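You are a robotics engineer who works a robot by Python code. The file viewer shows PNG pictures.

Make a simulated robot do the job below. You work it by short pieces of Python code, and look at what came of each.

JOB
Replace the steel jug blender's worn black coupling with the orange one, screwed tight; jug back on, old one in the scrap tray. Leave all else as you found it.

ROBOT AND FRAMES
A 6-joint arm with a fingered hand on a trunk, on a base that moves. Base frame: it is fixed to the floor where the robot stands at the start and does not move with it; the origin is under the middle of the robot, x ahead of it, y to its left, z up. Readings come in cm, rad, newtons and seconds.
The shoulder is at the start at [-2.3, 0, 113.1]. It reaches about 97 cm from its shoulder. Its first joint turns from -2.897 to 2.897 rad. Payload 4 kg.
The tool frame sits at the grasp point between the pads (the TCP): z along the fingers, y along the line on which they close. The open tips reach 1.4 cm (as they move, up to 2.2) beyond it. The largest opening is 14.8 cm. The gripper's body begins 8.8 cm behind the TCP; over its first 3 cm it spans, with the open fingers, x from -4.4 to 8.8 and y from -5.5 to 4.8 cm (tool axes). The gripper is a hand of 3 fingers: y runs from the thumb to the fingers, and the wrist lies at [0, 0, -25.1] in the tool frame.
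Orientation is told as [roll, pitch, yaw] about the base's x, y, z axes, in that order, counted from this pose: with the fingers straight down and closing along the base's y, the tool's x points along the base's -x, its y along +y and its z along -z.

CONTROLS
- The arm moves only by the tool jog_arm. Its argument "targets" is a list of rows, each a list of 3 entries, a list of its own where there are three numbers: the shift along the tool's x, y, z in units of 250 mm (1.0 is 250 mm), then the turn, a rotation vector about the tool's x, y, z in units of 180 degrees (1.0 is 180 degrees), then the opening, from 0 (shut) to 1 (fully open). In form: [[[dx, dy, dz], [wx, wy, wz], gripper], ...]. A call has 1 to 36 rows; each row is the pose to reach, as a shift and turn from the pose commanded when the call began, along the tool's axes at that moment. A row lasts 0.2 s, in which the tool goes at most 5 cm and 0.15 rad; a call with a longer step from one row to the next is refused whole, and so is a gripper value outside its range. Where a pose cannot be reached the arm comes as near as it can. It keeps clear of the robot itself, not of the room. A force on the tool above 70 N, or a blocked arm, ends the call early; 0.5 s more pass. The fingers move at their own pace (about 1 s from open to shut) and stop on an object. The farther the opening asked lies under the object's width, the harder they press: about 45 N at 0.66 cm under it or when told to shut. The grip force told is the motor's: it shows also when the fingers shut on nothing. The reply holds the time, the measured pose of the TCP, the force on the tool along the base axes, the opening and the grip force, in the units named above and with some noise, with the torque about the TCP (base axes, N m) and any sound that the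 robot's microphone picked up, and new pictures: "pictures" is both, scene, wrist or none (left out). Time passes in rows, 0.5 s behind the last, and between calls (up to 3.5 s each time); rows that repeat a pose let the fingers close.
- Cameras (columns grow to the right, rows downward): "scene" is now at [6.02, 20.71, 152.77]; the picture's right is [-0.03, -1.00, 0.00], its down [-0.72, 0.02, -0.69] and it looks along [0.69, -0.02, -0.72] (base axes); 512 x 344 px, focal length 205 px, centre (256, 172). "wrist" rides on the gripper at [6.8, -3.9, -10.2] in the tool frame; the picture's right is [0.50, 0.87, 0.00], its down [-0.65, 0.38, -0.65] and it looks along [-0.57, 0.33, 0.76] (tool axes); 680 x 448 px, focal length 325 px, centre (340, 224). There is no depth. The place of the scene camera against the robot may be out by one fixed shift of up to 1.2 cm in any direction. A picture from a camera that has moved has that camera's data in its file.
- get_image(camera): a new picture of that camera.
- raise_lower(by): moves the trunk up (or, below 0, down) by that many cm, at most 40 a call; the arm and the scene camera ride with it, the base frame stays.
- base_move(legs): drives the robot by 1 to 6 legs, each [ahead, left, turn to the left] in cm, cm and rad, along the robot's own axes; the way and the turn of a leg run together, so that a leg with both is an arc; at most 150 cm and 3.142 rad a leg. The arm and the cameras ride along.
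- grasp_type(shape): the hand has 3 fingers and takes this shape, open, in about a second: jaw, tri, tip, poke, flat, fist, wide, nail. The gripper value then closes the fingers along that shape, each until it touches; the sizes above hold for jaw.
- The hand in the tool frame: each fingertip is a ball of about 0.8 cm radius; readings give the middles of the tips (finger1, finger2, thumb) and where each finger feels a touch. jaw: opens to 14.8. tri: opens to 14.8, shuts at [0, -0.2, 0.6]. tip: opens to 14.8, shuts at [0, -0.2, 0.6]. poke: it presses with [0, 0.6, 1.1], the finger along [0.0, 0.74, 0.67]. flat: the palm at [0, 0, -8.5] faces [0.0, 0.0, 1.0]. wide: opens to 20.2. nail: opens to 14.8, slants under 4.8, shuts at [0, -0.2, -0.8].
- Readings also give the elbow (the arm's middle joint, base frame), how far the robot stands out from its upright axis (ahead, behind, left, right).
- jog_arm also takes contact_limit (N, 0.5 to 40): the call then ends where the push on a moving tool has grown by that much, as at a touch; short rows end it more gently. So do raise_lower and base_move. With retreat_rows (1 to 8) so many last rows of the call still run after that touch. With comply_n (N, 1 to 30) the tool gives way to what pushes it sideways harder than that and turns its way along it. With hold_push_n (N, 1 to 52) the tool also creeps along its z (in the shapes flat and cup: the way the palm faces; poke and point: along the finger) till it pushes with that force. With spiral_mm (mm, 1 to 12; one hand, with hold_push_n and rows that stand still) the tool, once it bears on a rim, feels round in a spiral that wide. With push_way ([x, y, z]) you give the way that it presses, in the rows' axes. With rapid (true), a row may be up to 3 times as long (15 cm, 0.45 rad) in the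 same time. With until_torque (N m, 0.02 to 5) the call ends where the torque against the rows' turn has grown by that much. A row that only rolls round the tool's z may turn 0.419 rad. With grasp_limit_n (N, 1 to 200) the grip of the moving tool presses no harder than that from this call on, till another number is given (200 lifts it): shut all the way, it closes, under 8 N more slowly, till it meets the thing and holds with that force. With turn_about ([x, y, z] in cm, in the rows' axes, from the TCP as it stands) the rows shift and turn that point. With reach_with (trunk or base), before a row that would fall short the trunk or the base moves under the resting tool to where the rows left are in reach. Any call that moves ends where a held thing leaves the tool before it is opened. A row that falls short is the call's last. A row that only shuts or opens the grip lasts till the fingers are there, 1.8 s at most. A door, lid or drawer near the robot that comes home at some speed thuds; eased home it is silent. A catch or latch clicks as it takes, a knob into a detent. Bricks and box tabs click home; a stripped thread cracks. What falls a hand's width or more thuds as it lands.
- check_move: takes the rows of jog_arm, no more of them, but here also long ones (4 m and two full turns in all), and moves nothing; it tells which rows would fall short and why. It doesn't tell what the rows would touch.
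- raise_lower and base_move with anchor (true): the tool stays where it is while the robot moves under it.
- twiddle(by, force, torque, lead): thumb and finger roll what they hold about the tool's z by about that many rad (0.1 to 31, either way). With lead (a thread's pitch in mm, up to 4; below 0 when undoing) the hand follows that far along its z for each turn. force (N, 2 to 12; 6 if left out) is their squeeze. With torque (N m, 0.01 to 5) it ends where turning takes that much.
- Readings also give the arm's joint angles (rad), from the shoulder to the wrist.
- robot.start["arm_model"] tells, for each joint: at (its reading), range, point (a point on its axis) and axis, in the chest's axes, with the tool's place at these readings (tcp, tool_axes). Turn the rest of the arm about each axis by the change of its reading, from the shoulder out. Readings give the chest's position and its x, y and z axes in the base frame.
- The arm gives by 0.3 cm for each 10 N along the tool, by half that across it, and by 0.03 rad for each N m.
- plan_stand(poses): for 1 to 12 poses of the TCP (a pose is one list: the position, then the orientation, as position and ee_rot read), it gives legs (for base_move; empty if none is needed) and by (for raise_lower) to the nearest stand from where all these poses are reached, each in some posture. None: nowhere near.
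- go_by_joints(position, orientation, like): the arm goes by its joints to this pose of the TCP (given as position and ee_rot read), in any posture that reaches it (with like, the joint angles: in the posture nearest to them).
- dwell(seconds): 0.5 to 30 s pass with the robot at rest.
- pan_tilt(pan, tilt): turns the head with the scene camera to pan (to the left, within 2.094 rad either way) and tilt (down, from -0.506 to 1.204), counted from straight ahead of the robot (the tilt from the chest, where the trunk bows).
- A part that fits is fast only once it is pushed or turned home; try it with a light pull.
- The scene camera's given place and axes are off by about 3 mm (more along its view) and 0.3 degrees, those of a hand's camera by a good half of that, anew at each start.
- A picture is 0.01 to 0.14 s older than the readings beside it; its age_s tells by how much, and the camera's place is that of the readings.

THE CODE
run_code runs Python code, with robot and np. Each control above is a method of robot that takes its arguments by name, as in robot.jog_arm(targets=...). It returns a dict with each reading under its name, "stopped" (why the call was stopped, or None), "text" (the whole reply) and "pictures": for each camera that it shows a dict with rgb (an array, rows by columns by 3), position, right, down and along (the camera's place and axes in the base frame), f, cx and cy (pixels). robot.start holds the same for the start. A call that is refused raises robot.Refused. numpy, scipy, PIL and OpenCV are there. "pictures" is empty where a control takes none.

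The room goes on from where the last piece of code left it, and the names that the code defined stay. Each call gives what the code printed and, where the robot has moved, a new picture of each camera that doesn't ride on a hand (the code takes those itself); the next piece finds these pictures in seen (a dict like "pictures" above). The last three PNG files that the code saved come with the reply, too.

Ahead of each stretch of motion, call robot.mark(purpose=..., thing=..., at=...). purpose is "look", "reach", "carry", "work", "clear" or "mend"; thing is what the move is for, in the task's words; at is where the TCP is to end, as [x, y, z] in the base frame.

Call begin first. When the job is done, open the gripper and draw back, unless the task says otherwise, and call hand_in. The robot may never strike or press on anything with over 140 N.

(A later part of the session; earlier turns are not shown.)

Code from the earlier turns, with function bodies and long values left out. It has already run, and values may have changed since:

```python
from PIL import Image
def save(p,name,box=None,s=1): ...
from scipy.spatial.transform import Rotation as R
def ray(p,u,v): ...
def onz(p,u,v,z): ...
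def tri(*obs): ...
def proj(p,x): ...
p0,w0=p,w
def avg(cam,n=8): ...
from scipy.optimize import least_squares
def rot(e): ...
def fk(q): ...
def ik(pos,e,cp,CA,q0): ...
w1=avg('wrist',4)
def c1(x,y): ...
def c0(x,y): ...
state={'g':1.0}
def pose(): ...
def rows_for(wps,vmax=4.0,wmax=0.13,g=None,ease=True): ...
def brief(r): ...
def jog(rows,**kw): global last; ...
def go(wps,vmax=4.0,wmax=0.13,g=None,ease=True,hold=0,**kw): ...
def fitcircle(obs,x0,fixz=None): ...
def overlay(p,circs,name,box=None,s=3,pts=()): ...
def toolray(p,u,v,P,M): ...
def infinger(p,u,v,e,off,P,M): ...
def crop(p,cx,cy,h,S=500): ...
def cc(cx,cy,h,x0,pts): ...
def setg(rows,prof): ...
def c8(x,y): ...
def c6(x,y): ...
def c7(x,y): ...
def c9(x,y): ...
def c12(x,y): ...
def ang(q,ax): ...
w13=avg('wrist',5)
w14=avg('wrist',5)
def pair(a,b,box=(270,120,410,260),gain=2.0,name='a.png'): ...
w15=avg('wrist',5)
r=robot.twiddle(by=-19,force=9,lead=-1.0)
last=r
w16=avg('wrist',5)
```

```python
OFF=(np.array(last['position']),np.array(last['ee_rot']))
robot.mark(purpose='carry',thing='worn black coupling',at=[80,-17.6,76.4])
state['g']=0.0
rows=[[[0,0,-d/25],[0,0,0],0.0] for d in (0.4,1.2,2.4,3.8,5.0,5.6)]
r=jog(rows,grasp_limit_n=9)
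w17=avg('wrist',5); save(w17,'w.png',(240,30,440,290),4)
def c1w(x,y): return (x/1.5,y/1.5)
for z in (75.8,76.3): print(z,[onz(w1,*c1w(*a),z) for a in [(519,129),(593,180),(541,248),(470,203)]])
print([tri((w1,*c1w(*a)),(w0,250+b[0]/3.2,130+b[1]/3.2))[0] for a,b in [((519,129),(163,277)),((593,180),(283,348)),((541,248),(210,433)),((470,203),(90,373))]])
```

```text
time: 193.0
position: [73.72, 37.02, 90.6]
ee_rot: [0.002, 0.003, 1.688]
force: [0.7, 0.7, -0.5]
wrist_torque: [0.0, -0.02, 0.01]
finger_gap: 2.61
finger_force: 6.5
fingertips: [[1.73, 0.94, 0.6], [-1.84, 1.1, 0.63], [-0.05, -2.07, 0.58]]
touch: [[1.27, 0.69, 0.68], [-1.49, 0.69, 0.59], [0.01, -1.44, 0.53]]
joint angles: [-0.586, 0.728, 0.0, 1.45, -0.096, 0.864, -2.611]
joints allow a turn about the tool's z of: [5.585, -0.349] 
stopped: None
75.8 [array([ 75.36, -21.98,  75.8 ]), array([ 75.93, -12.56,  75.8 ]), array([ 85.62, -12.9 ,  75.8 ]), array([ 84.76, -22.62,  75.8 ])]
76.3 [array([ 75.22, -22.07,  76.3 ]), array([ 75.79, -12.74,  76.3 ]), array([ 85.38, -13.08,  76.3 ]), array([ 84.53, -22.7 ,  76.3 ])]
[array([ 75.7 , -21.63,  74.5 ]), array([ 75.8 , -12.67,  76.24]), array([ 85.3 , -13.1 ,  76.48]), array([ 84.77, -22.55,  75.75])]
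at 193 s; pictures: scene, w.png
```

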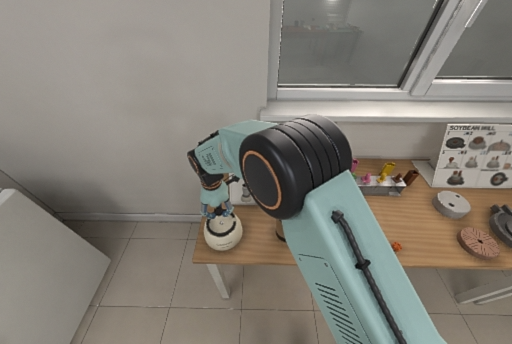

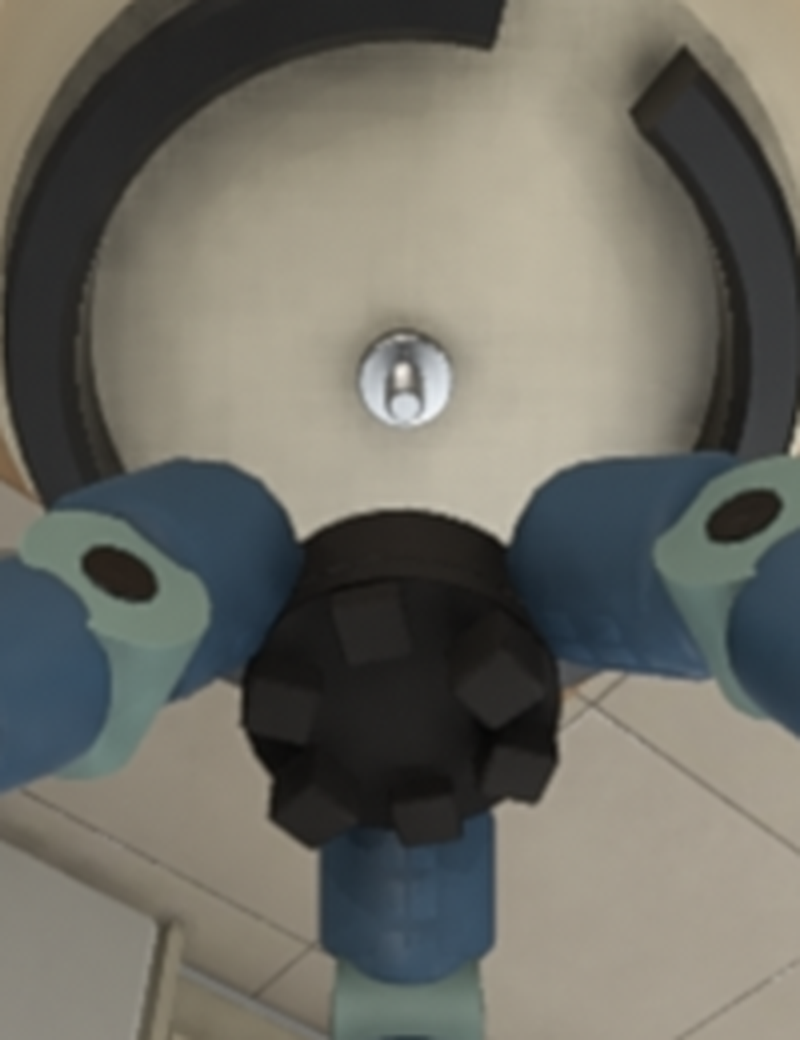

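```python
print('collar',onz(w17,240+405/4,30+380/4,82.75),'top',[onz(w17,240+405/4,30+405/4,z) for z in (83.3,83.5,83.7)])
r=go([([74,31,96.5],[0,0,1.45]),([75.3,14,97.5],[0,0,0.95]),([77,0,95.5],[0,0,0.55]),([79.5,-13,88],[0,0,0.15]),([80.3,-17.5,81],[0,0,0]),([80.3,-17.6,77.6],[0,0,0])],vmax=4.3)
r=go([([80.3,-17.6,75.6],[0,0,0])],vmax=0.3,ease=False,contact_limit=2.5)
w18=avg('wrist',3); save(w18,'w.png',s=1.5)
```

```text
collar [73.5  37.04 82.75] top [array([73.42, 37.15, 83.3 ]), array([73.48, 37.08, 83.5 ]), array([73.54, 37.  , 83.7 ])]
time: 197.1
position: [80.15, -17.64, 77.61]
ee_rot: [-0.001, 0.0, -0.001]
force: [-0.5, -0.6, -0.4]
wrist_torque: [0.01, -0.05, -0.03]
finger_gap: 2.6
finger_force: 6.2
fingertips: [[1.73, 0.94, 0.6], [-1.84, 1.1, 0.63], [-0.05, -2.07, 0.58]]
touch: [[1.27, 0.62, 0.63], [-1.55, 0.64, 0.61], [0.03, -1.53, 0.57]]
joint angles: [0.38, 0.976, 0.0, 1.354, 0.072, 0.695, -2.004]
joints allow a turn about the tool's z of: [4.887, -0.873] 
stopped: None
time: 199.2
position: [80.02, -17.63, 75.85]
ee_rot: [-0.001, 0.0, -0.001]
force: [-0.7, -0.3, 1.1]
wrist_torque: [0.02, 0.06, 0.03]
finger_gap: 2.64
finger_force: 8.4
fingertips: [[1.73, 0.94, 0.6], [-1.95, 1.11, 0.5], [-0.05, -2.07, 0.58]]
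touch: [[1.3, 0.6, 0.58], [-1.5, 0.71, 0.44], [-0.04, -1.53, 0.53]]
joint angles: [0.377, 1.012, 0.0, 1.339, 0.072, 0.672, -2.002]
joints allow a turn about the tool's z of: [4.887, -0.873]
stopped in row 7: the force on the tool changed by as much as was asked; the commanded pose now lies on the row's line, as far along as the tool got 
stopped: stopped in row 7: the force on the tool changed by as much as was asked; the commanded pose now lies on the row's line, as far along as the tool got
at 199 s; pictures: scene, w.png
```

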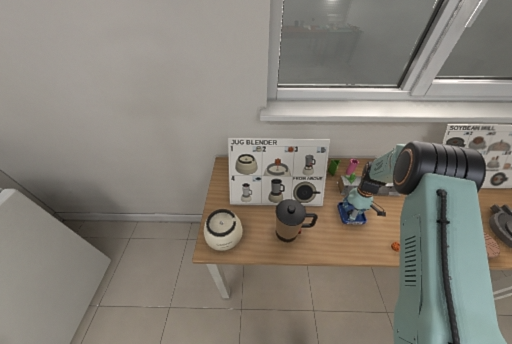

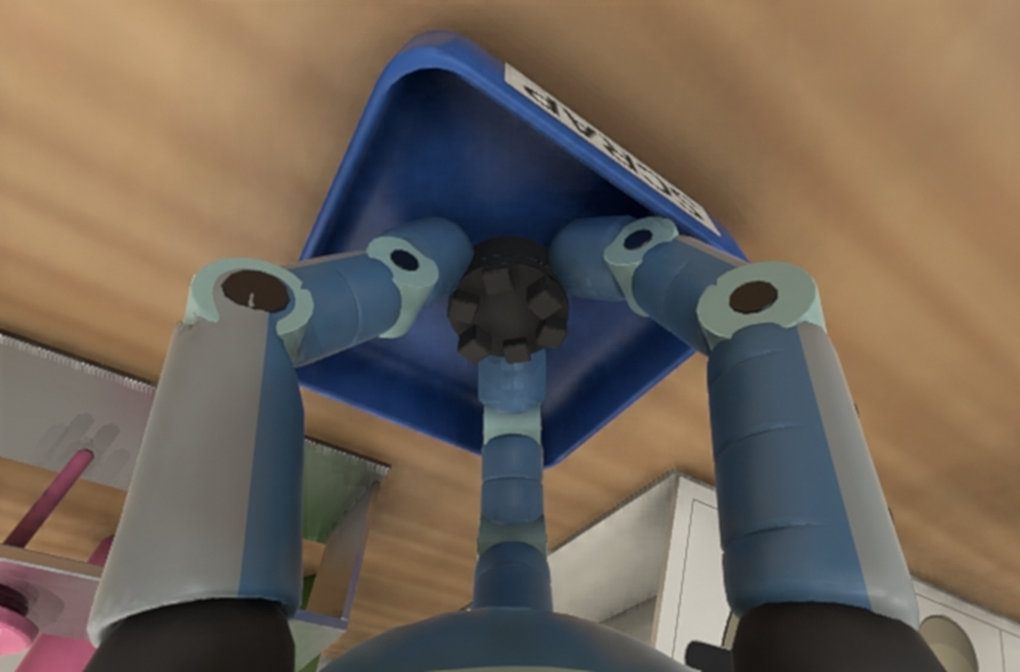

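```python
robot.mark(purpose='clear',thing='worn black coupling',at=[80.1,-17.6,80])
r=jog([[[0,0,-0.05/25],[0,0,0],0.27]]*2)
robot.mark(purpose='reach',thing='orange coupling',at=[65.1,-29.8,81])
rows=rows_for([([80.05,-17.65,80.5],[0,0,0]),([76,-21,83],[0,0,0]),([67,-28.3,83],[0,0,0]),([65.1,-29.8,81],[0,0,0])],vmax=3.5)
rows=setg(rows,[(0,0.27),(0.4,0.27),(1,0.33)])
r=jog(rows)
w19=avg('wrist',5); save(w19,'w.png',s=1.5); save(w19,'w1.png',(280,80,400,200),8)
```

```text
time: 200.4
position: [80.02, -17.64, 75.87]
ee_rot: [-0.001, 0.0, -0.001]
force: [-0.4, 0.0, 0.8]
wrist_torque: [-0.02, 0.05, 0.02]
finger_gap: 4.05
finger_force: 0.1
fingertips: [[2.48, 1.39, 0.58], [-2.4, 1.57, 0.53], [-0.02, -2.8, 0.56]]
joint angles: [0.377, 1.012, 0.0, 1.339, 0.072, 0.672, -2.002]
joints allow a turn about the tool's z of: [4.887, -0.873] 
stopped: None
time: 202.8
position: [65.36, -29.6, 81.23]
ee_rot: [-0.001, -0.002, 0.001]
force: [-0.3, 0.6, -0.1]
wrist_torque: [0.0, 0.01, 0.03]
finger_gap: 4.78
finger_force: 0.0
fingertips: [[2.84, 1.7, 0.64], [-2.72, 1.59, 0.58], [0.02, -3.21, 0.64]]
joint angles: [0.696, 0.803, 0.0, 1.672, 0.15, 0.572, -2.391]
joints allow a turn about the tool's z of: [5.411, -0.524] 
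stopped: None
at 203 s; pictures: scene, w.png, w1.png
```

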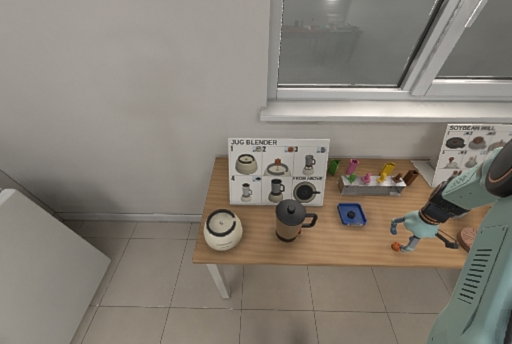

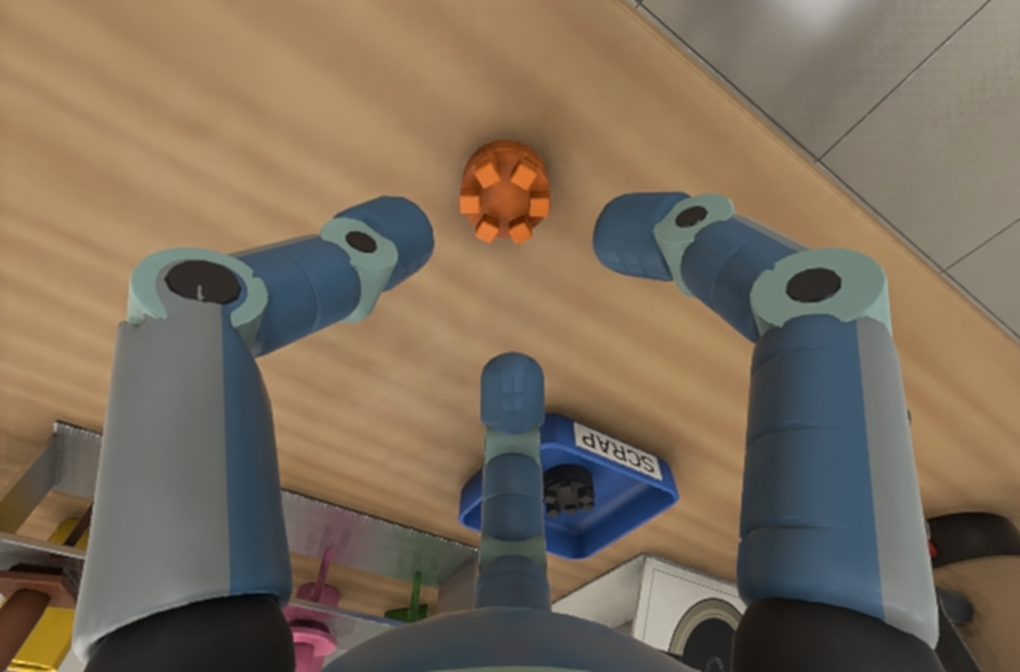

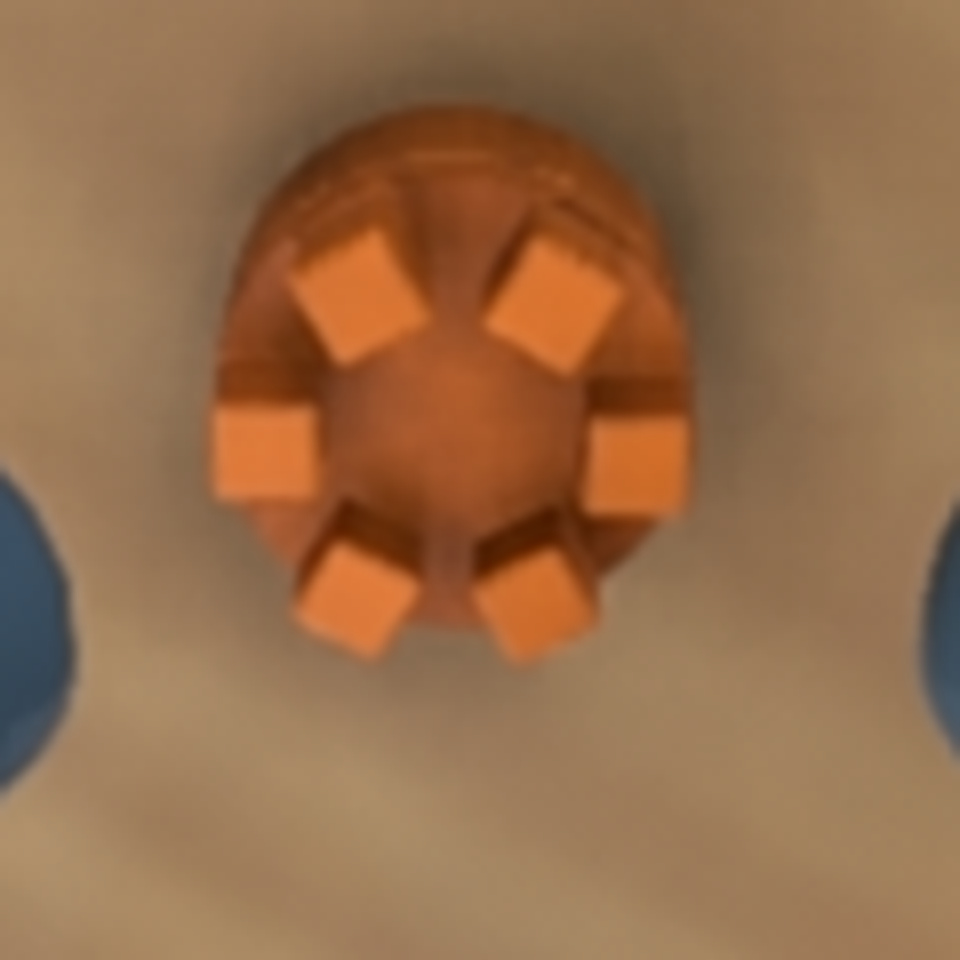

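```python
def c19(x,y): return (280+x/8,80+y/8)
T19=[c19(*a) for a in [(360,297),(554,305),(637,465),(536,603),(357,598),(265,452)]]
ob=[c19(*a) for a in [(450,102),(350,130),(550,125),(275,195),(635,190)]]
for z in (76.1,76.3,76.5):
    q=np.array([onz(w19,*t,z) for t in T19]); print(z,q.mean(0),np.linalg.norm(q-q.mean(0),axis=1).mean())
for z in (74.2,74.4): print(fitcircle([(w19,ob)],[65,-30,74,1.5],z))
T0=[(264+a/20,140+b/20) for a,b in [(298,360),(443,362),(522,470),(458,577),(320,570),(242,465)]]
print(tri((w19,*np.mean(T19,0)),(w0,*np.mean(T0,0))))
print(w19['position']-pose()[1]@[6.8,-3.9,-10.2])
```

```text
76.1 [ 65.17 -30.17  76.1 ] 1.1777503014548716
76.3 [ 65.09 -30.22  76.3 ] 1.1624050206541579
76.5 [ 65.   -30.26  76.5 ] 1.1470597398534417
(array([ 65.13, -30.17,  74.2 ,   1.52]), np.float64(0.10351565893203069))
(array([ 65.06, -30.21,  74.4 ,   1.5 ]), np.float64(0.10351565890367077))
(array([ 65.7 , -29.81,  75.01]), [0.14, 0.14])
[ 65.44 -29.8   81.26]
at 203 s; pictures: none, as the robot has not moved
```

```python
robot.mark(purpose='reach',thing='orange coupling',at=[65.12,-30.19,75.8])
rows=rows_for([([65.1,-30.1,77.3],[0,0,0])],vmax=2.0)
rows=setg(rows,[(0,0.33),(1,0.29)])
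r=jog(rows)
r=go([([65.12,-30.15,75.8],[0,0,0])],vmax=0.5,ease=False,contact_limit=4)
w20=avg('wrist',3); overlay(w20,[(65.12,-30.19,74.25,1.53),(65.12,-30.19,76.25,1.17)],'w.png',(240,100,440,300),4)
```

```text
time: 204.0
position: [64.89, -30.18, 77.3]
ee_rot: [-0.001, 0.0, -0.001]
force: [-0.7, 0.1, -0.2]
wrist_torque: [0.01, 0.01, 0.02]
finger_gap: 4.42
finger_force: 0.1
fingertips: [[2.54, 1.47, 0.61], [-2.63, 1.5, 0.61], [0.04, -2.82, 0.56]]
joint angles: [0.703, 0.89, 0.0, 1.644, 0.166, 0.515, -2.414]
joints allow a turn about the tool's z of: [5.411, -0.524] 
stopped: None
time: 205.3
position: [65.23, -30.24, 75.7]
ee_rot: [-0.001, 0.0, -0.001]
force: [-0.1, -0.6, 0.5]
wrist_torque: [0.02, -0.03, 0.04]
finger_gap: 4.43
finger_force: 0.1
fingertips: [[2.52, 1.53, 0.61], [-2.63, 1.5, 0.61], [0.04, -2.82, 0.56]]
joint angles: [0.696, 0.927, 0.0, 1.62, 0.168, 0.501, -2.41]
joints allow a turn about the tool's z of: [5.411, -0.524] 
stopped: None
at 205 s; pictures: scene, w.png
```

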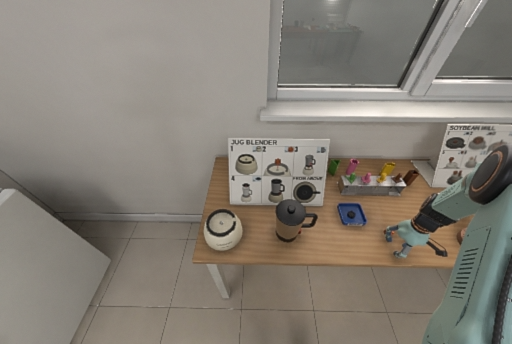

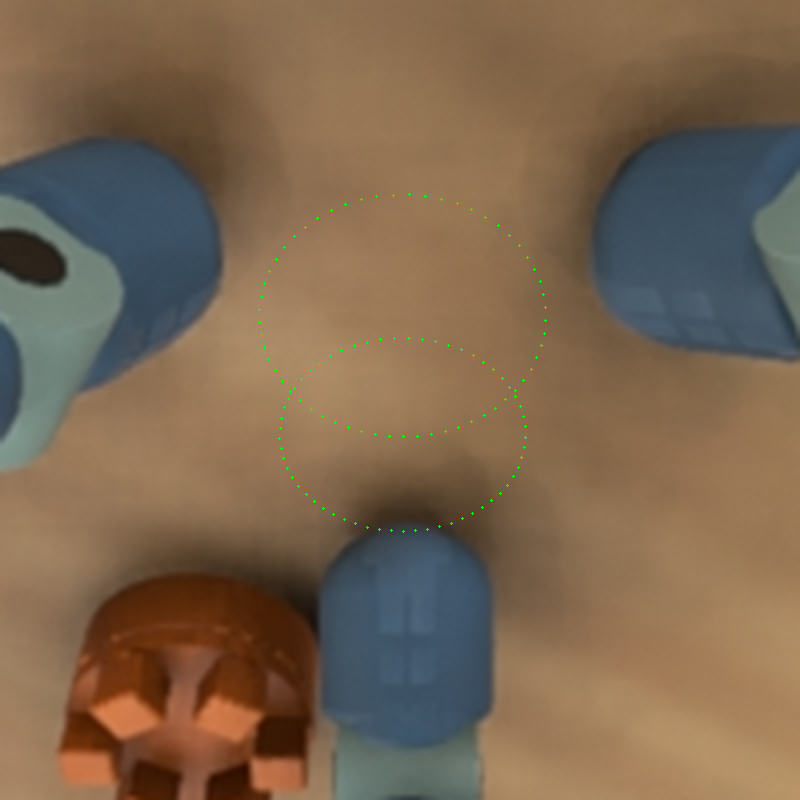

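```python
w21=avg('wrist',4); save(w21,'w.png',s=1.5); save(w21,'w1.png',(230,220,350,340),8)
p21=avg('scene',6); save(p21,'a.png',(330,190,470,280),8)
```

```text
at 205 s; pictures: w.png, w1.png, a.png
```

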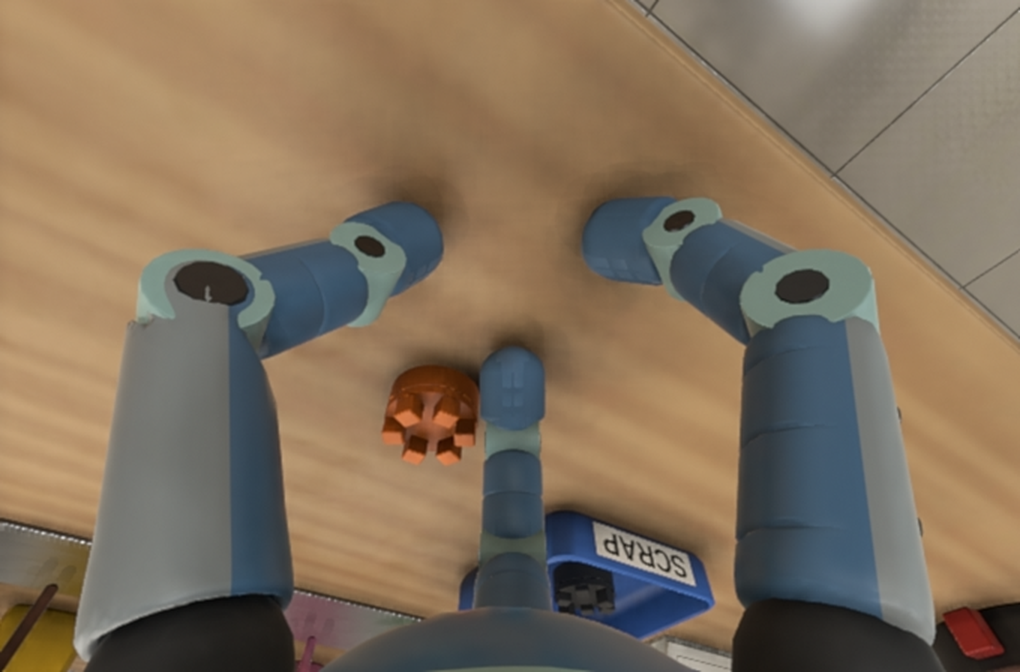

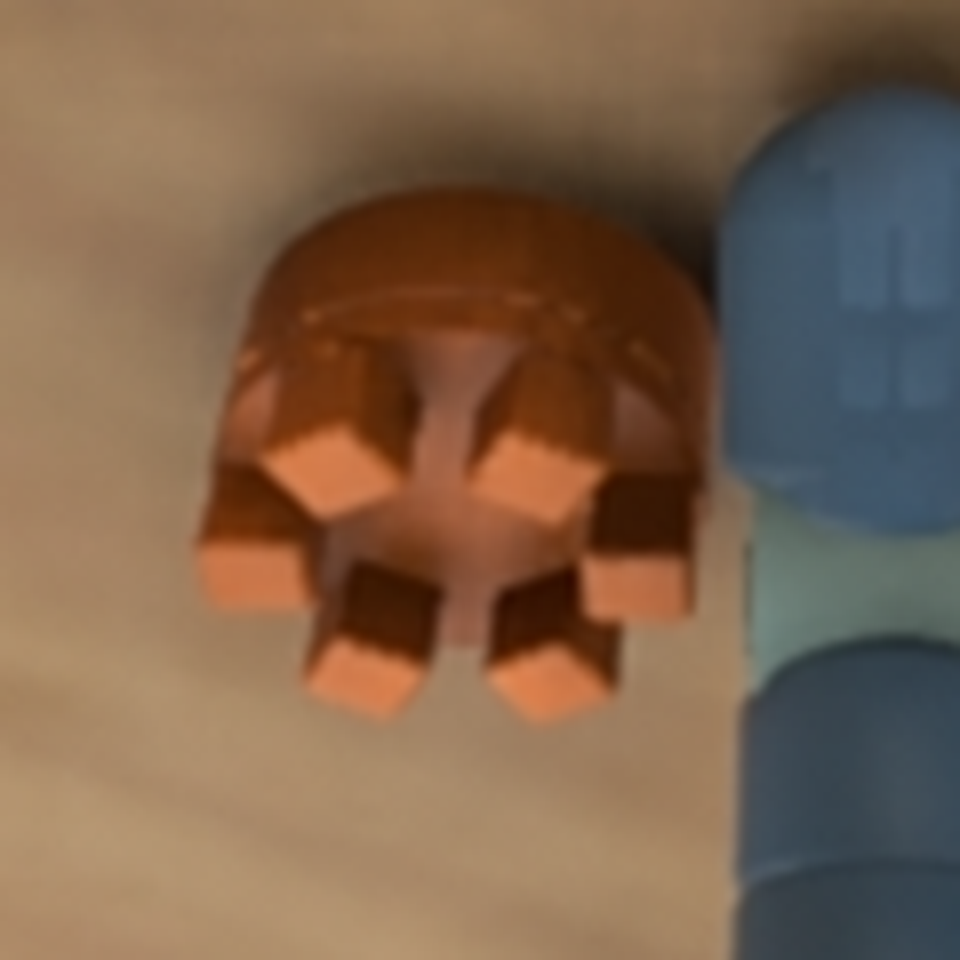

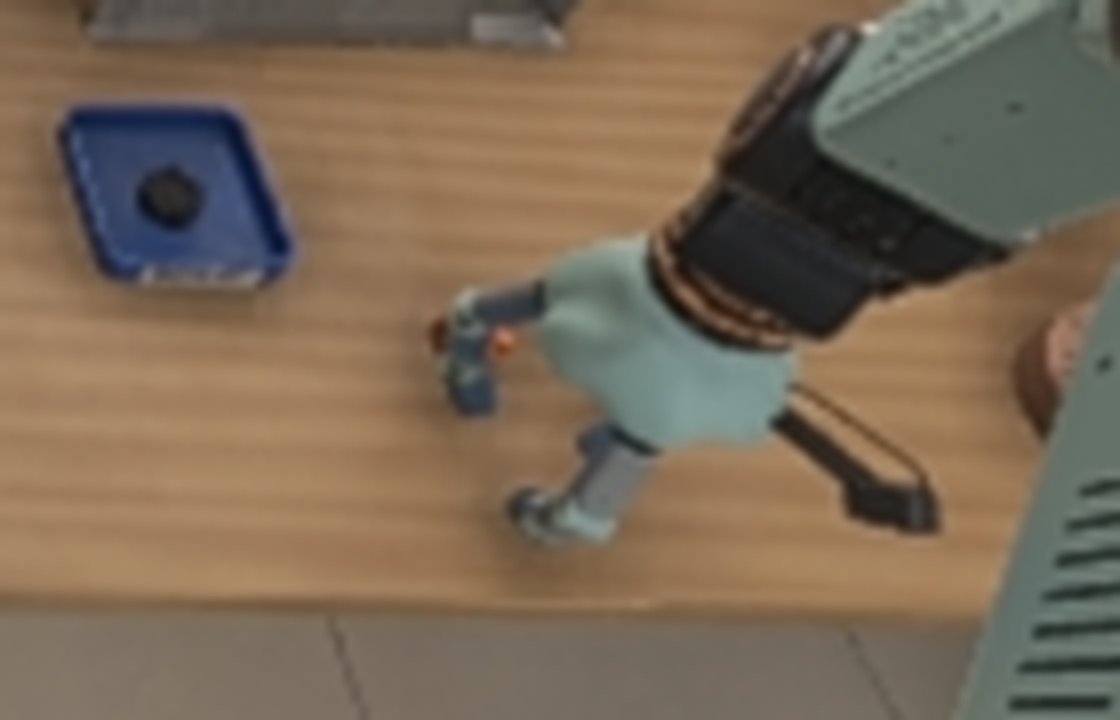

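```python
def c21(x,y): return (230+x/8,220+y/8)
T21=[c21(*a) for a in [(332,470),(540,475),(637,588),(550,683),(365,678),(256,575)]]
for z in (76.1,76.25,76.4):
    q=np.array([onz(w21,*t,z) for t in T21]); print(z,q.mean(0),np.linalg.norm(q-q.mean(0),axis=1).mean())
ob=[c21(*a) for a in [(460,186),(350,205),(580,205),(275,270),(680,275)]]
print(fitcircle([(w21,ob)],[70,-30,74,1.5],74.25))
```

```text
76.1 [ 71.05 -29.87  76.1 ] 1.1848539643215308
76.25 [ 70.86 -29.93  76.25] 1.1668834795239336
76.4 [ 70.66 -30.    76.4 ] 1.148912994726338
(array([ 70.93, -29.89,  74.25,   1.48]), np.float64(0.16339245559769214))
at 205 s; pictures: none, as the robot has not moved
```

```python
robot.mark(purpose='mend',thing='orange coupling',at=[70.88,-29.92,75.8])
r=go([([65.2,-30.2,78.2],[0,0,0]),([66.5,-30.1,79.2],[0,0,0]),([70,-29.95,79.2],[0,0,0]),([70.85,-29.92,78.4],[0,0,0]),([70.85,-29.92,77.6],[0,0,0])],vmax=2.0)
r=go([([70.88,-29.92,75.8],[0,0,0])],vmax=0.5,ease=False,contact_limit=4)
w22=avg('wrist',3); overlay(w22,[(70.88,-29.92,74.25,1.53),(70.88,-29.92,76.25,1.17)],'w.png',(240,100,440,300),4)
```

```text
time: 207.0
position: [70.9, -29.88, 77.56]
ee_rot: [0.003, 0.003, 0.0]
force: [-0.7, -0.3, 0.4]
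wrist_torque: [0.0, 0.04, 0.01]
finger_gap: 4.43
finger_force: 0.0
fingertips: [[2.52, 1.53, 0.61], [-2.63, 1.5, 0.61], [0.04, -2.82, 0.56]]
joint angles: [0.634, 0.956, 0.0, 1.445, 0.127, 0.646, -2.304]
joints allow a turn about the tool's z of: [5.236, -0.698] 
stopped: None
time: 208.2
position: [70.88, -29.8, 75.66]
ee_rot: [0.003, 0.001, 0.0]
force: [-0.5, 0.5, -0.3]
wrist_torque: [-0.05, -0.01, 0.04]
finger_gap: 4.43
finger_force: 0.1
fingertips: [[2.52, 1.53, 0.61], [-2.63, 1.5, 0.61], [0.04, -2.82, 0.56]]
joint angles: [0.632, 0.993, 0.0, 1.429, 0.131, 0.623, -2.306]
joints allow a turn about the tool's z of: [5.236, -0.698] 
stopped: None
at 208 s; pictures: scene, w.png
```

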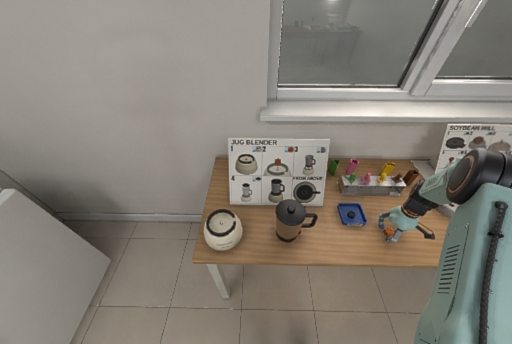

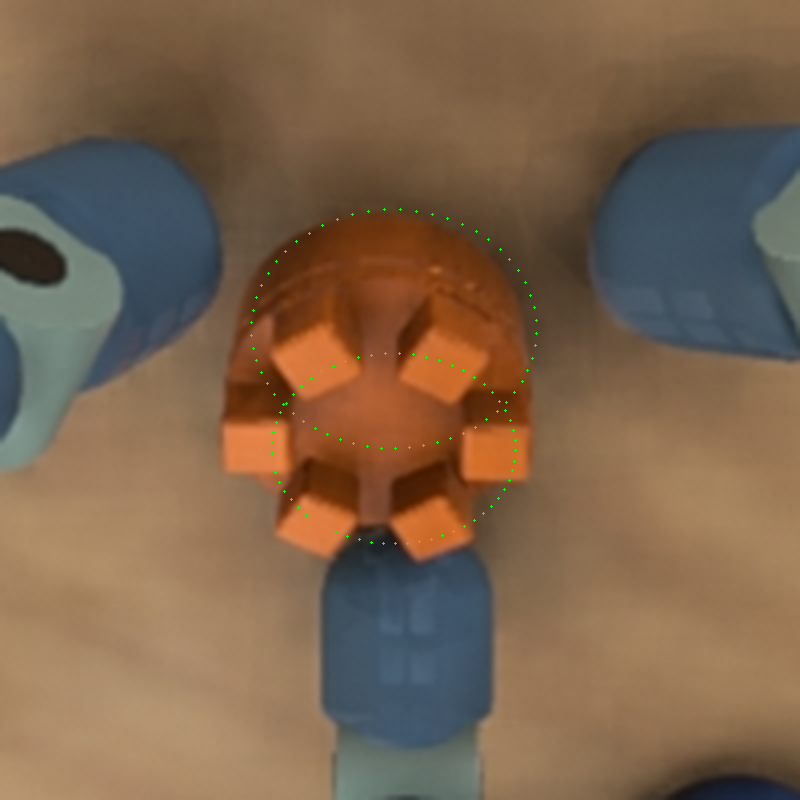

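```python
robot.mark(purpose='reach',thing='orange coupling',at=[71.0,-30.03,75.75])
s=[-0.13/25,-0.23/25,-0.08/25]
r=jog([[s,[0,0,0],0.27],[s,[0,0,0],0.0],[s,[0,0,0],0.0]],grasp_limit_n=9)
w23=avg('wrist',3); save(w23,'w.png',(240,100,440,300),4)
```

```text
time: 209.7
position: [71.03, -29.97, 75.8]
ee_rot: [0.003, 0.001, 0.0]
force: [0.1, -0.4, 0.4]
mean force: [-0.09, 0.1, 0.45]
wrist_torque: [-0.01, -0.01, 0.01]
finger_gap: 2.95
finger_force: 9.2
fingertips: [[1.8, 0.95, 0.46], [-1.91, 1.05, 0.55], [0.01, -2.12, 0.53]]
touch: [[1.32, 0.81, 0.45], [-1.4, 0.76, 0.55], [-0.03, -1.49, 0.49]]
joint angles: [0.634, 0.995, 0.0, 1.422, 0.131, 0.63, -2.307]
joints allow a turn about the tool's z of: [5.236, -0.698] 
stopped: None
at 210 s; pictures: scene, w.png
```

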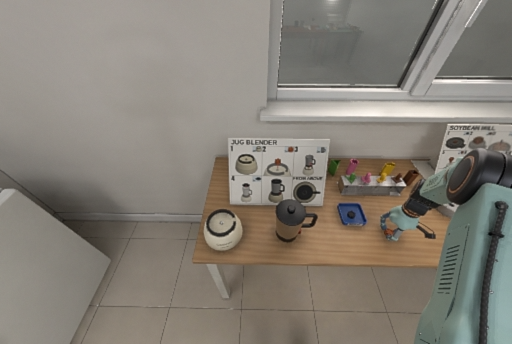

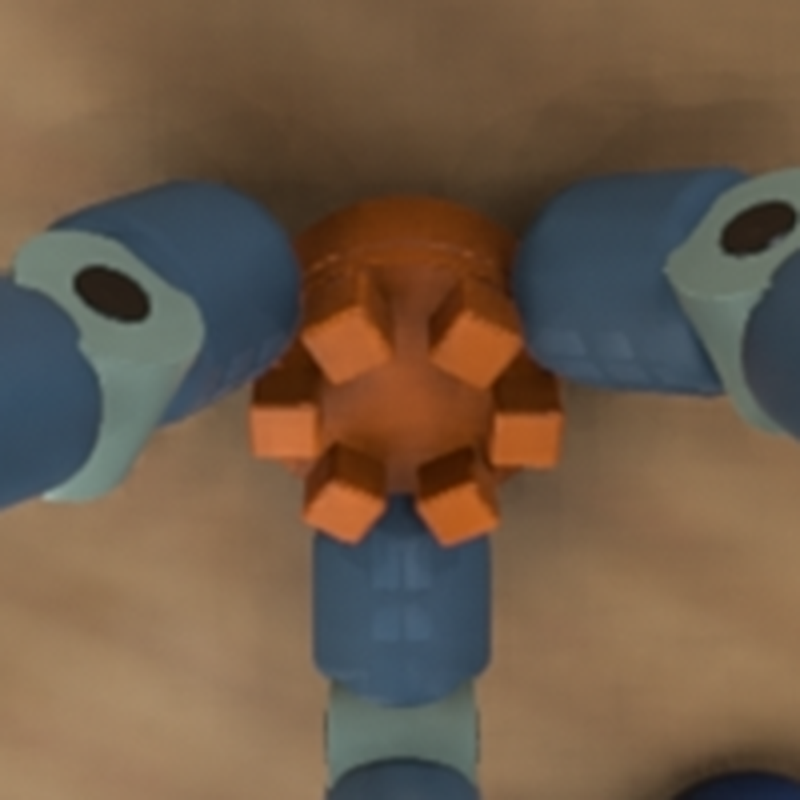

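```python
robot.mark(purpose='carry',thing='orange coupling',at=[73.5,37.06,85.0])
r=go([([71.05,-29.9,79],[0,0,0]),([71.6,-22,87],[0,0,0]),([72.4,-6,95],[0,0,0]),([73,12,97.3],[0,0,0]),([73.4,28,96],[0,0,0]),([73.5,35.5,92.5],[0,0,0]),([73.5,37.06,89.3],[0,0,0])],vmax=4.4)
w24=avg('wrist',5); save(w24,'w.png',(260,70,420,260),5); save(w17,'w1.png',(316,100,366,150),16)
```

```text
time: 214.2
position: [73.3, 37.07, 89.33]
ee_rot: [-0.004, -0.004, 0.001]
force: [0.8, 0.1, -0.5]
wrist_torque: [-0.02, 0.0, 0.01]
finger_gap: 2.81
finger_force: 9.4
fingertips: [[1.82, 1.17, 0.52], [-1.88, 1.2, 0.48], [0.04, -1.99, 0.5]]
touch: [[1.27, 0.92, 0.52], [-1.42, 0.92, 0.54], [-0.04, -1.51, 0.64]]
joint angles: [-0.59, 0.74, 0.0, 1.473, -0.103, 0.826, -0.915]
joints allow a turn about the tool's z of: [3.84, -2.094] 
stopped: None
at 214 s; pictures: scene, w.png, w1.png
```

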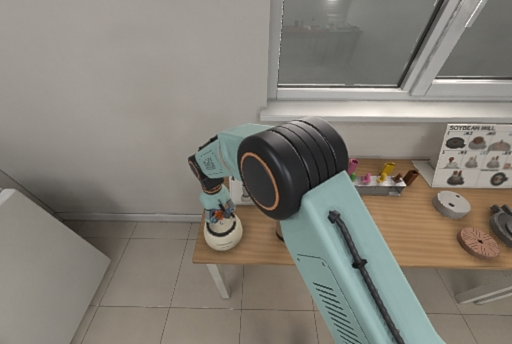

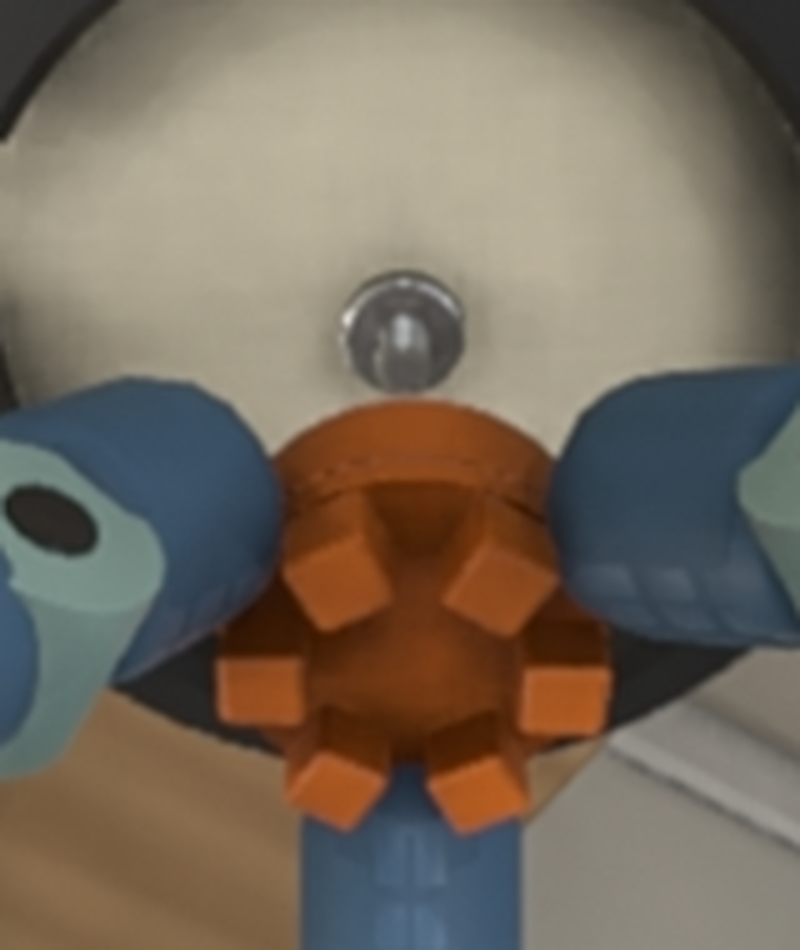

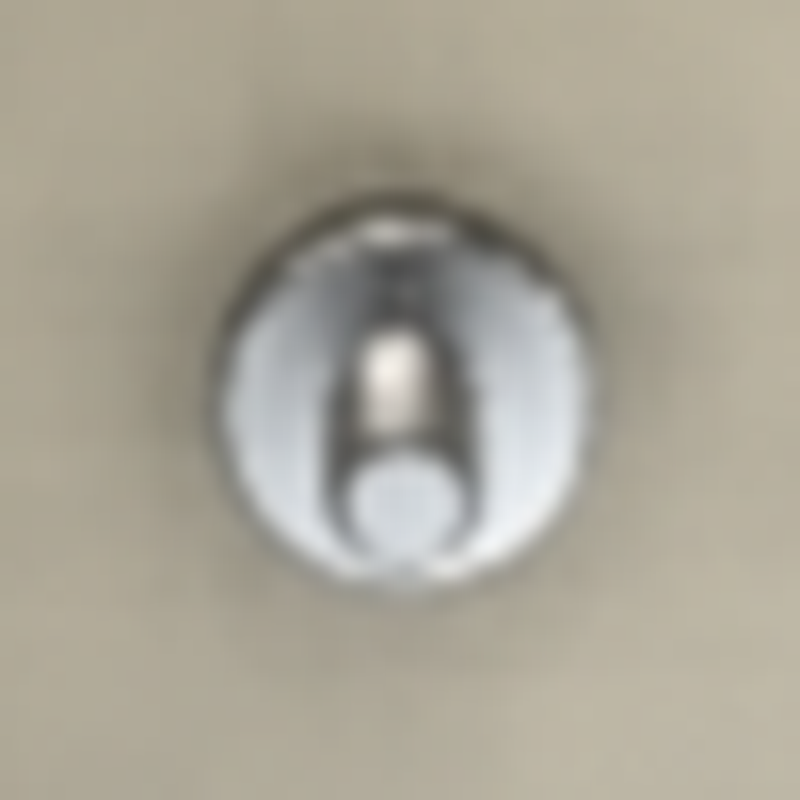

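```python
def c24(x,y): return (260+x/5,70+y/5)
col=tri((w17,316+404/16,100+402/16),(w24,*c24(403,334))); print('collar',col)
print('stud top',tri((w17,316+404/16,100+503/16),(w24,*c24(402,372))))
for z in (82.6,82.8,83.0): print(z,onz(w24,*c24(403,334),z),onz(w17,316+404/16,100+402/16,z))
T24=[c24(*a) for a in [(337,575),(501,582),(565,700),(478,793),(337,790),(262,690)]]
def fitteeth(p,T,x0,rt=1.17):
    def f(x):
        Rm=R.from_rotvec([x[4],x[5],0]).as_matrix(); out=[]
        for k,t in enumerate(T):
            a=x[3]-k*np.pi/3
            out+=list(proj(p,x[:3]+Rm@[rt*np.cos(a),rt*np.sin(a),0])-t)
        return out
    best=min((least_squares(f,np.r_[x0,a,0,0]) for a in np.arange(0,6.3,1.0)),key=lambda s:s.cost)
    return best.x,np.sqrt(np.mean(best.fun**2))
x,e=fitteeth(w24,T24,[73.4,37,89.8]); print(np.round(x,3).tolist(),e)
T23=[(240+a/4,100+b/4) for a,b in [(347,345),(476,350),(527,438),(458,514),(345,513),(284,430)]]
x23,e=fitteeth(w23,T23,[71,-30,76.2]); print(np.round(x23,3).tolist(),e, 'cam',w23['position'])
x19,e=fitteeth(w19,T19,[65,-30,76.2]); print(np.round(x19,3).tolist(),e)
print('cam',w24['position'], w24['position']-pose()[1]@[6.8,-3.9,-10.2])
```

```text
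collar (array([73.47, 37.21, 82.62]), [0.11, 0.11])
stud top (array([73.48, 37.2 , 83.5 ]), [0.11, 0.11])
82.6 [73.51 37.32 82.6 ] [73.45 37.1  82.6 ]
82.8 [73.42 37.27 82.8 ] [73.51 37.03 82.8 ]
83.0 [73.34 37.22 83.  ] [73.56 36.96 83.  ]
[73.053, 37.195, 89.619, 4.15, 0.011, -0.027] 0.3884112908540964
[70.859, -29.956, 76.211, 4.144, -0.005, -0.002] 0.19554479299140304 cam [ 64.21 -33.91  86.08]
[65.117, -30.202, 76.236, 4.147, -0.011, 0.004] 0.07682517900221257
cam [66.38 33.31 99.45] [73.22 37.18 89.26]
at 214 s; pictures: none, as the robot has not moved
```

```python
from scipy.ndimage import map_coordinates
def ringfit(p,c0,z=82.55,r0=4.52,angs=None,span=0.45,show=False):
    g=p['rgb'].astype(float); G=g.mean(2); cam=np.array(p['position']); a0=np.arctan2(c0[1]-cam[1],c0[0]-cam[0])
    pts=[]
    for a in a0+np.radians(angs if angs is not None else np.arange(-80,81,3)):
        rs=np.linspace(r0-span,r0+span,61)
        uv=np.array([proj(p,[c0[0]+r_*np.cos(a),c0[1]+r_*np.sin(a),z]) for r_ in rs])
        if uv.min()<1 or uv[:,1].max()>446: continue
        col=np.array([map_coordinates(g[...,k],[uv[:,1]-.5,uv[:,0]-.5],order=1) for k in range(3)]).T
        v=col.mean(1)
        if v[:10].mean()<55 or v[-10:].mean()>48 or (col[:,2]-col[:,0]).max()>8 or (col[:,0]-col[:,2]).max()>45: continue
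        d=-np.gradient(v); k=np.argmax(d); lo,hi=max(k-5,0),min(k+6,61); kk=(np.arange(lo,hi)*np.clip(d[lo:hi],0,None)).sum()/np.clip(d[lo:hi],0,None).sum()
        rr=np.interp(kk,np.arange(61),rs); pts.append([c0[0]+rr*np.cos(a),c0[1]+rr*np.sin(a)])
    pts=np.array(pts)
    s=least_squares(lambda x:np.hypot(pts[:,0]-x[0],pts[:,1]-x[1])-r0,c0[:2],loss='soft_l1',f_scale=0.02)
    return s.x,len(pts),round(float(np.median(abs(s.fun))),3)
print('ring w24',ringfit(w24,[73.47,37.25])); print('ring w17',ringfit(w17,[73.47,37.1])); print('ring w16',ringfit(w16,[73.47,37.1])); print('w13',ringfit(w13,[73.47,37.1]))
P,M=pose()
r=go([(P+[0.36,0.08,-3.5],[0,0,0])],vmax=1.5)
w25=avg('wrist',5); print('ring w25',ringfit(w25,[73.47,37.25]))
x25,e=fitteeth(w25,T24,[73.4,37,86]); print(np.round(x25,3).tolist(),e)
pair(w24,w25,gain=1.2); save(w25,'w.png',s=1.5)
```

```text
ring w24 (array([73.6 , 37.41]), 2, 0.0)
ring w17 (array([73.47, 37.08]), 5, 0.004)
ring w16 (array([73.42, 37.18]), 17, 0.007)
w13 (array([73.46, 37.11]), 32, 0.008)
time: 215.5
position: [73.76, 37.03, 85.51]
ee_rot: [0.004, -0.004, -0.001]
force: [0.0, -0.3, -0.2]
wrist_torque: [-0.02, 0.0, -0.05]
finger_gap: 2.81
finger_force: 8.7
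fingertips: [[1.82, 1.17, 0.52], [-1.88, 1.2, 0.48], [0.04, -1.99, 0.5]]
touch: [[1.3, 0.95, 0.56], [-1.43, 0.9, 0.49], [0.02, -1.48, 0.61]]
joint angles: [-0.576, 0.808, 0.0, 1.459, -0.096, 0.766, -0.93]
joints allow a turn about the tool's z of: [3.84, -2.094] 
stopped: None
ring w25 (array([73.66, 37.27]), 15, 0.003)
[73.67, 37.035, 86.038, 4.149, 0.02, -0.026] 0.388503552220665
at 215 s; pictures: scene, a.png, w.png
```

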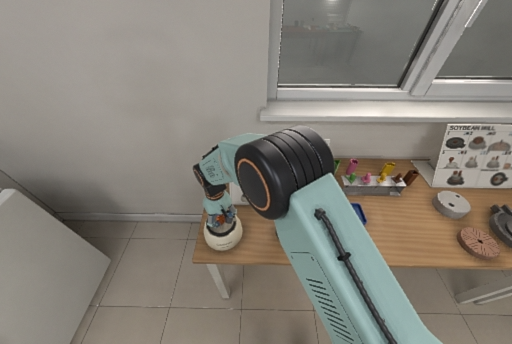

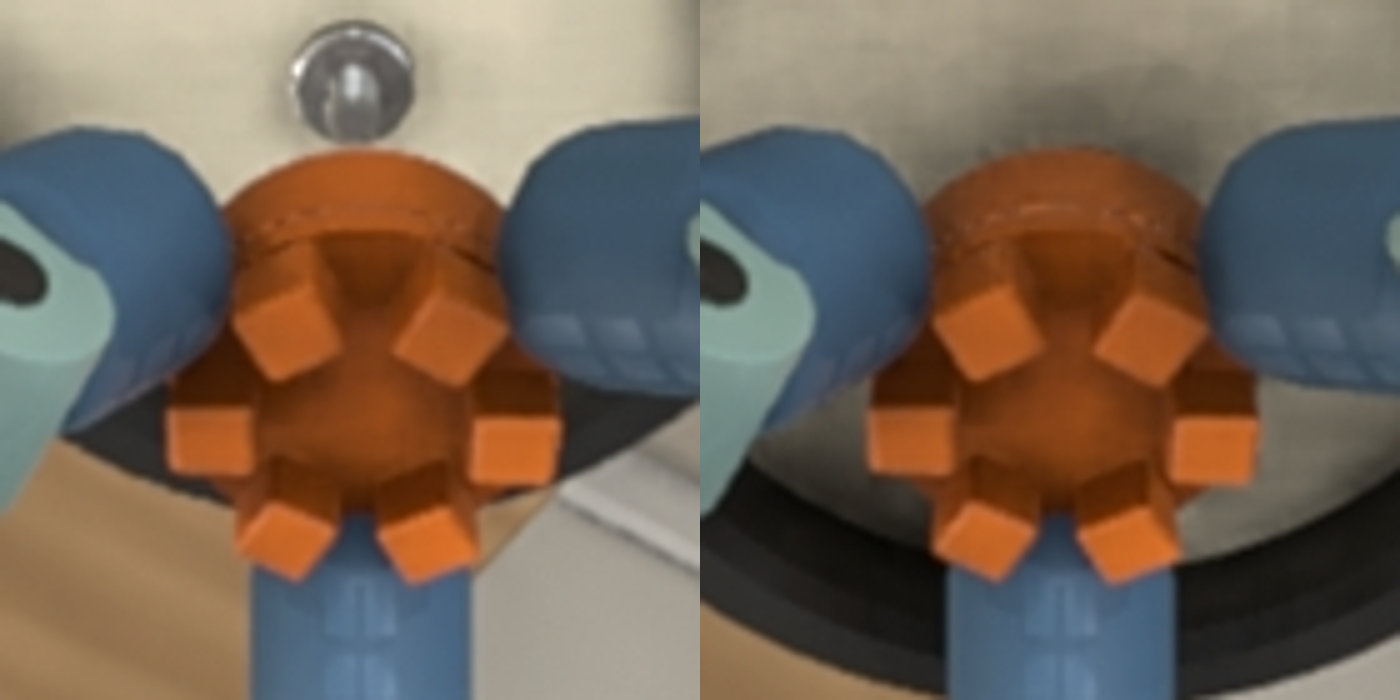

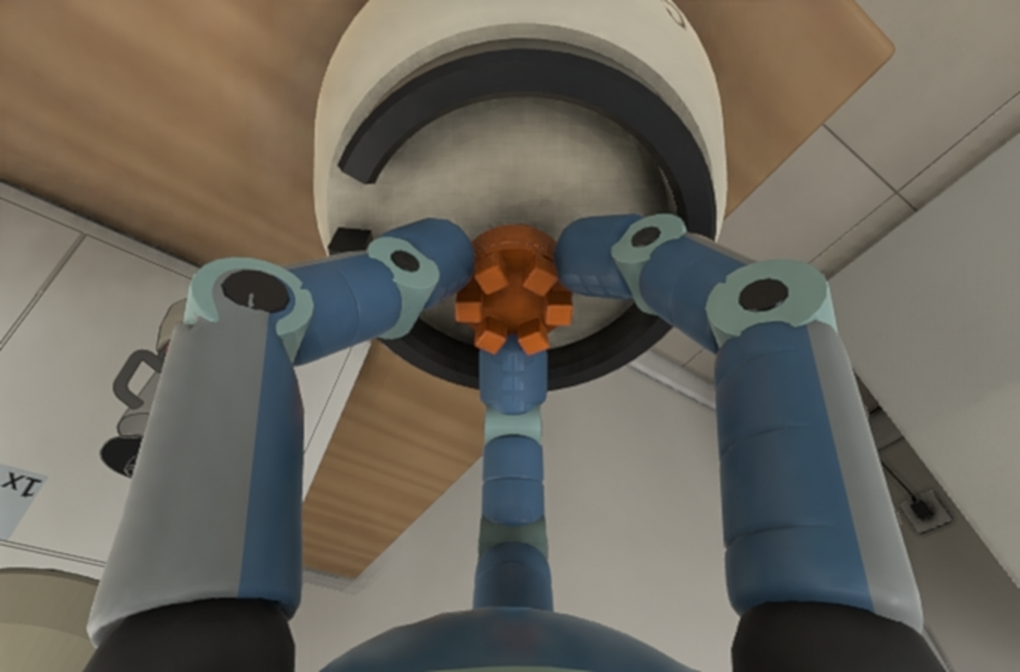

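```python
robot.mark(purpose='carry',thing='orange coupling',at=[73.6,37.14,84.8])
P,M=pose()
rows=[[list(M.T@np.array([-0.15,0.1,-d])/25),[0,0,0],0.0] for d in (0.05,0.15,0.3,0.45,0.6,0.75,0.9,1.05,1.2)]
r=jog(rows,contact_limit=3)
w26=avg('wrist',5); print('ring',ringfit(w26,[73.55,37.2]))
pair(w25,w26,gain=1.2); print(w26['position'],fitteeth(w26,T24,[73.4,37,86]))
```

```text
time: 217.7
position: [73.53, 37.1, 85.1]
ee_rot: [0.006, -0.004, -0.001]
force: [-0.8, -0.9, 1.6]
wrist_torque: [0.0, 0.02, -0.01]
finger_gap: 2.81
finger_force: 8.9
fingertips: [[1.82, 1.17, 0.52], [-1.88, 1.2, 0.48], [0.01, -2.16, 0.63]]
touch: [[1.24, 0.84, 0.56], [-1.44, 0.81, 0.51], [-0.01, -1.43, 0.62]]
joint angles: [-0.579, 0.817, 0.0, 1.464, -0.098, 0.75, -0.923]
joints allow a turn about the tool's z of: [3.84, -2.094]
stopped in row 8: the force on the tool changed by as much as was asked; the commanded pose now lies on the row's line, as far along as the tool got 
stopped: stopped in row 8: the force on the tool changed by as much as was asked; the commanded pose now lies on the row's line, as far along as the tool got
ring (array([73.5 , 37.24]), 19, 0.005)
[66.67 33.16 95.1 ] (array([73.34, 37.15, 85.3 ,  4.15,  0.02, -0.03]), np.float64(0.38852941867116586))
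at 218 s; pictures: scene, a.png
```

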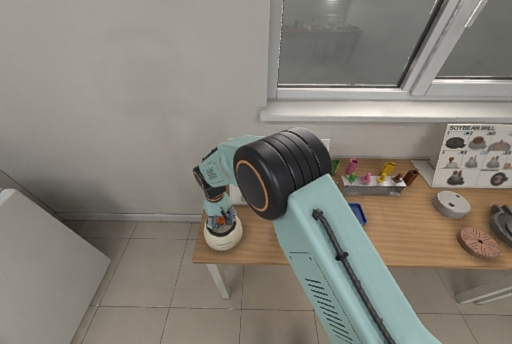

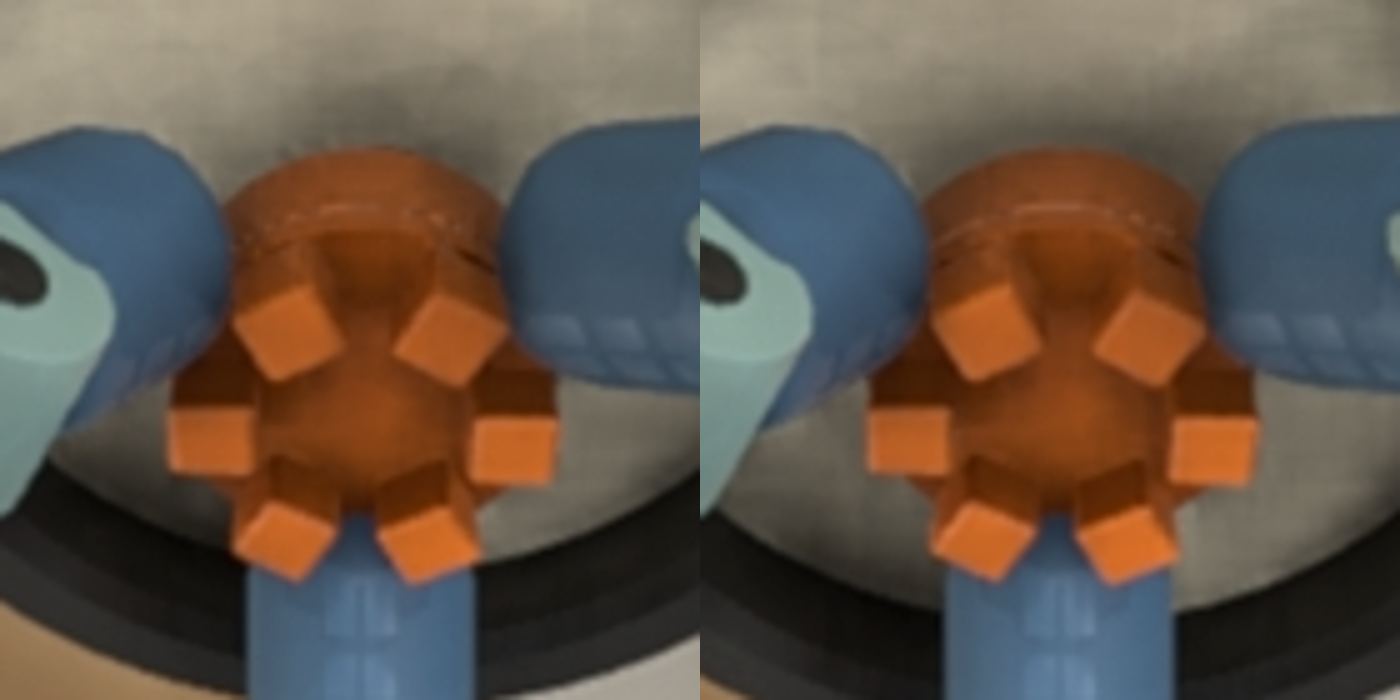

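```python
robot.mark(purpose='work',thing='orange coupling',at=[73.55,37.12,84.5])
r=robot.twiddle(by=12.57,force=8,lead=1.0,torque=0.12); last=r; brief(r)
w27=avg('wrist',5); pair(w26,w27,gain=1.2); save(w27,'w.png',s=1.5); print(w27['position'])
```

```text
time: 257.1
position: [73.66, 37.18, 84.62]
ee_rot: [-0.009, -0.006, 3.123]
force: [0.2, -0.1, 0.7]
mean force: [0.06, 0.02, -0.11]
wrist_torque: [0.0, 0.0, 0.04]
finger_gap: 3.95
finger_force: 0.1
fingertips: [[2.36, 1.44, 0.56], [-2.44, 1.4, 0.54], [-0.02, -2.76, 0.55]]
joint angles: [-0.576, 0.826, 0.0, 1.457, -0.087, 0.754, 2.225]
fingers rolled: 12.566
strokes: 5 
stopped: None
[80.37 40.94 94.81]
at 257 s; pictures: scene, a.png, w.png
```

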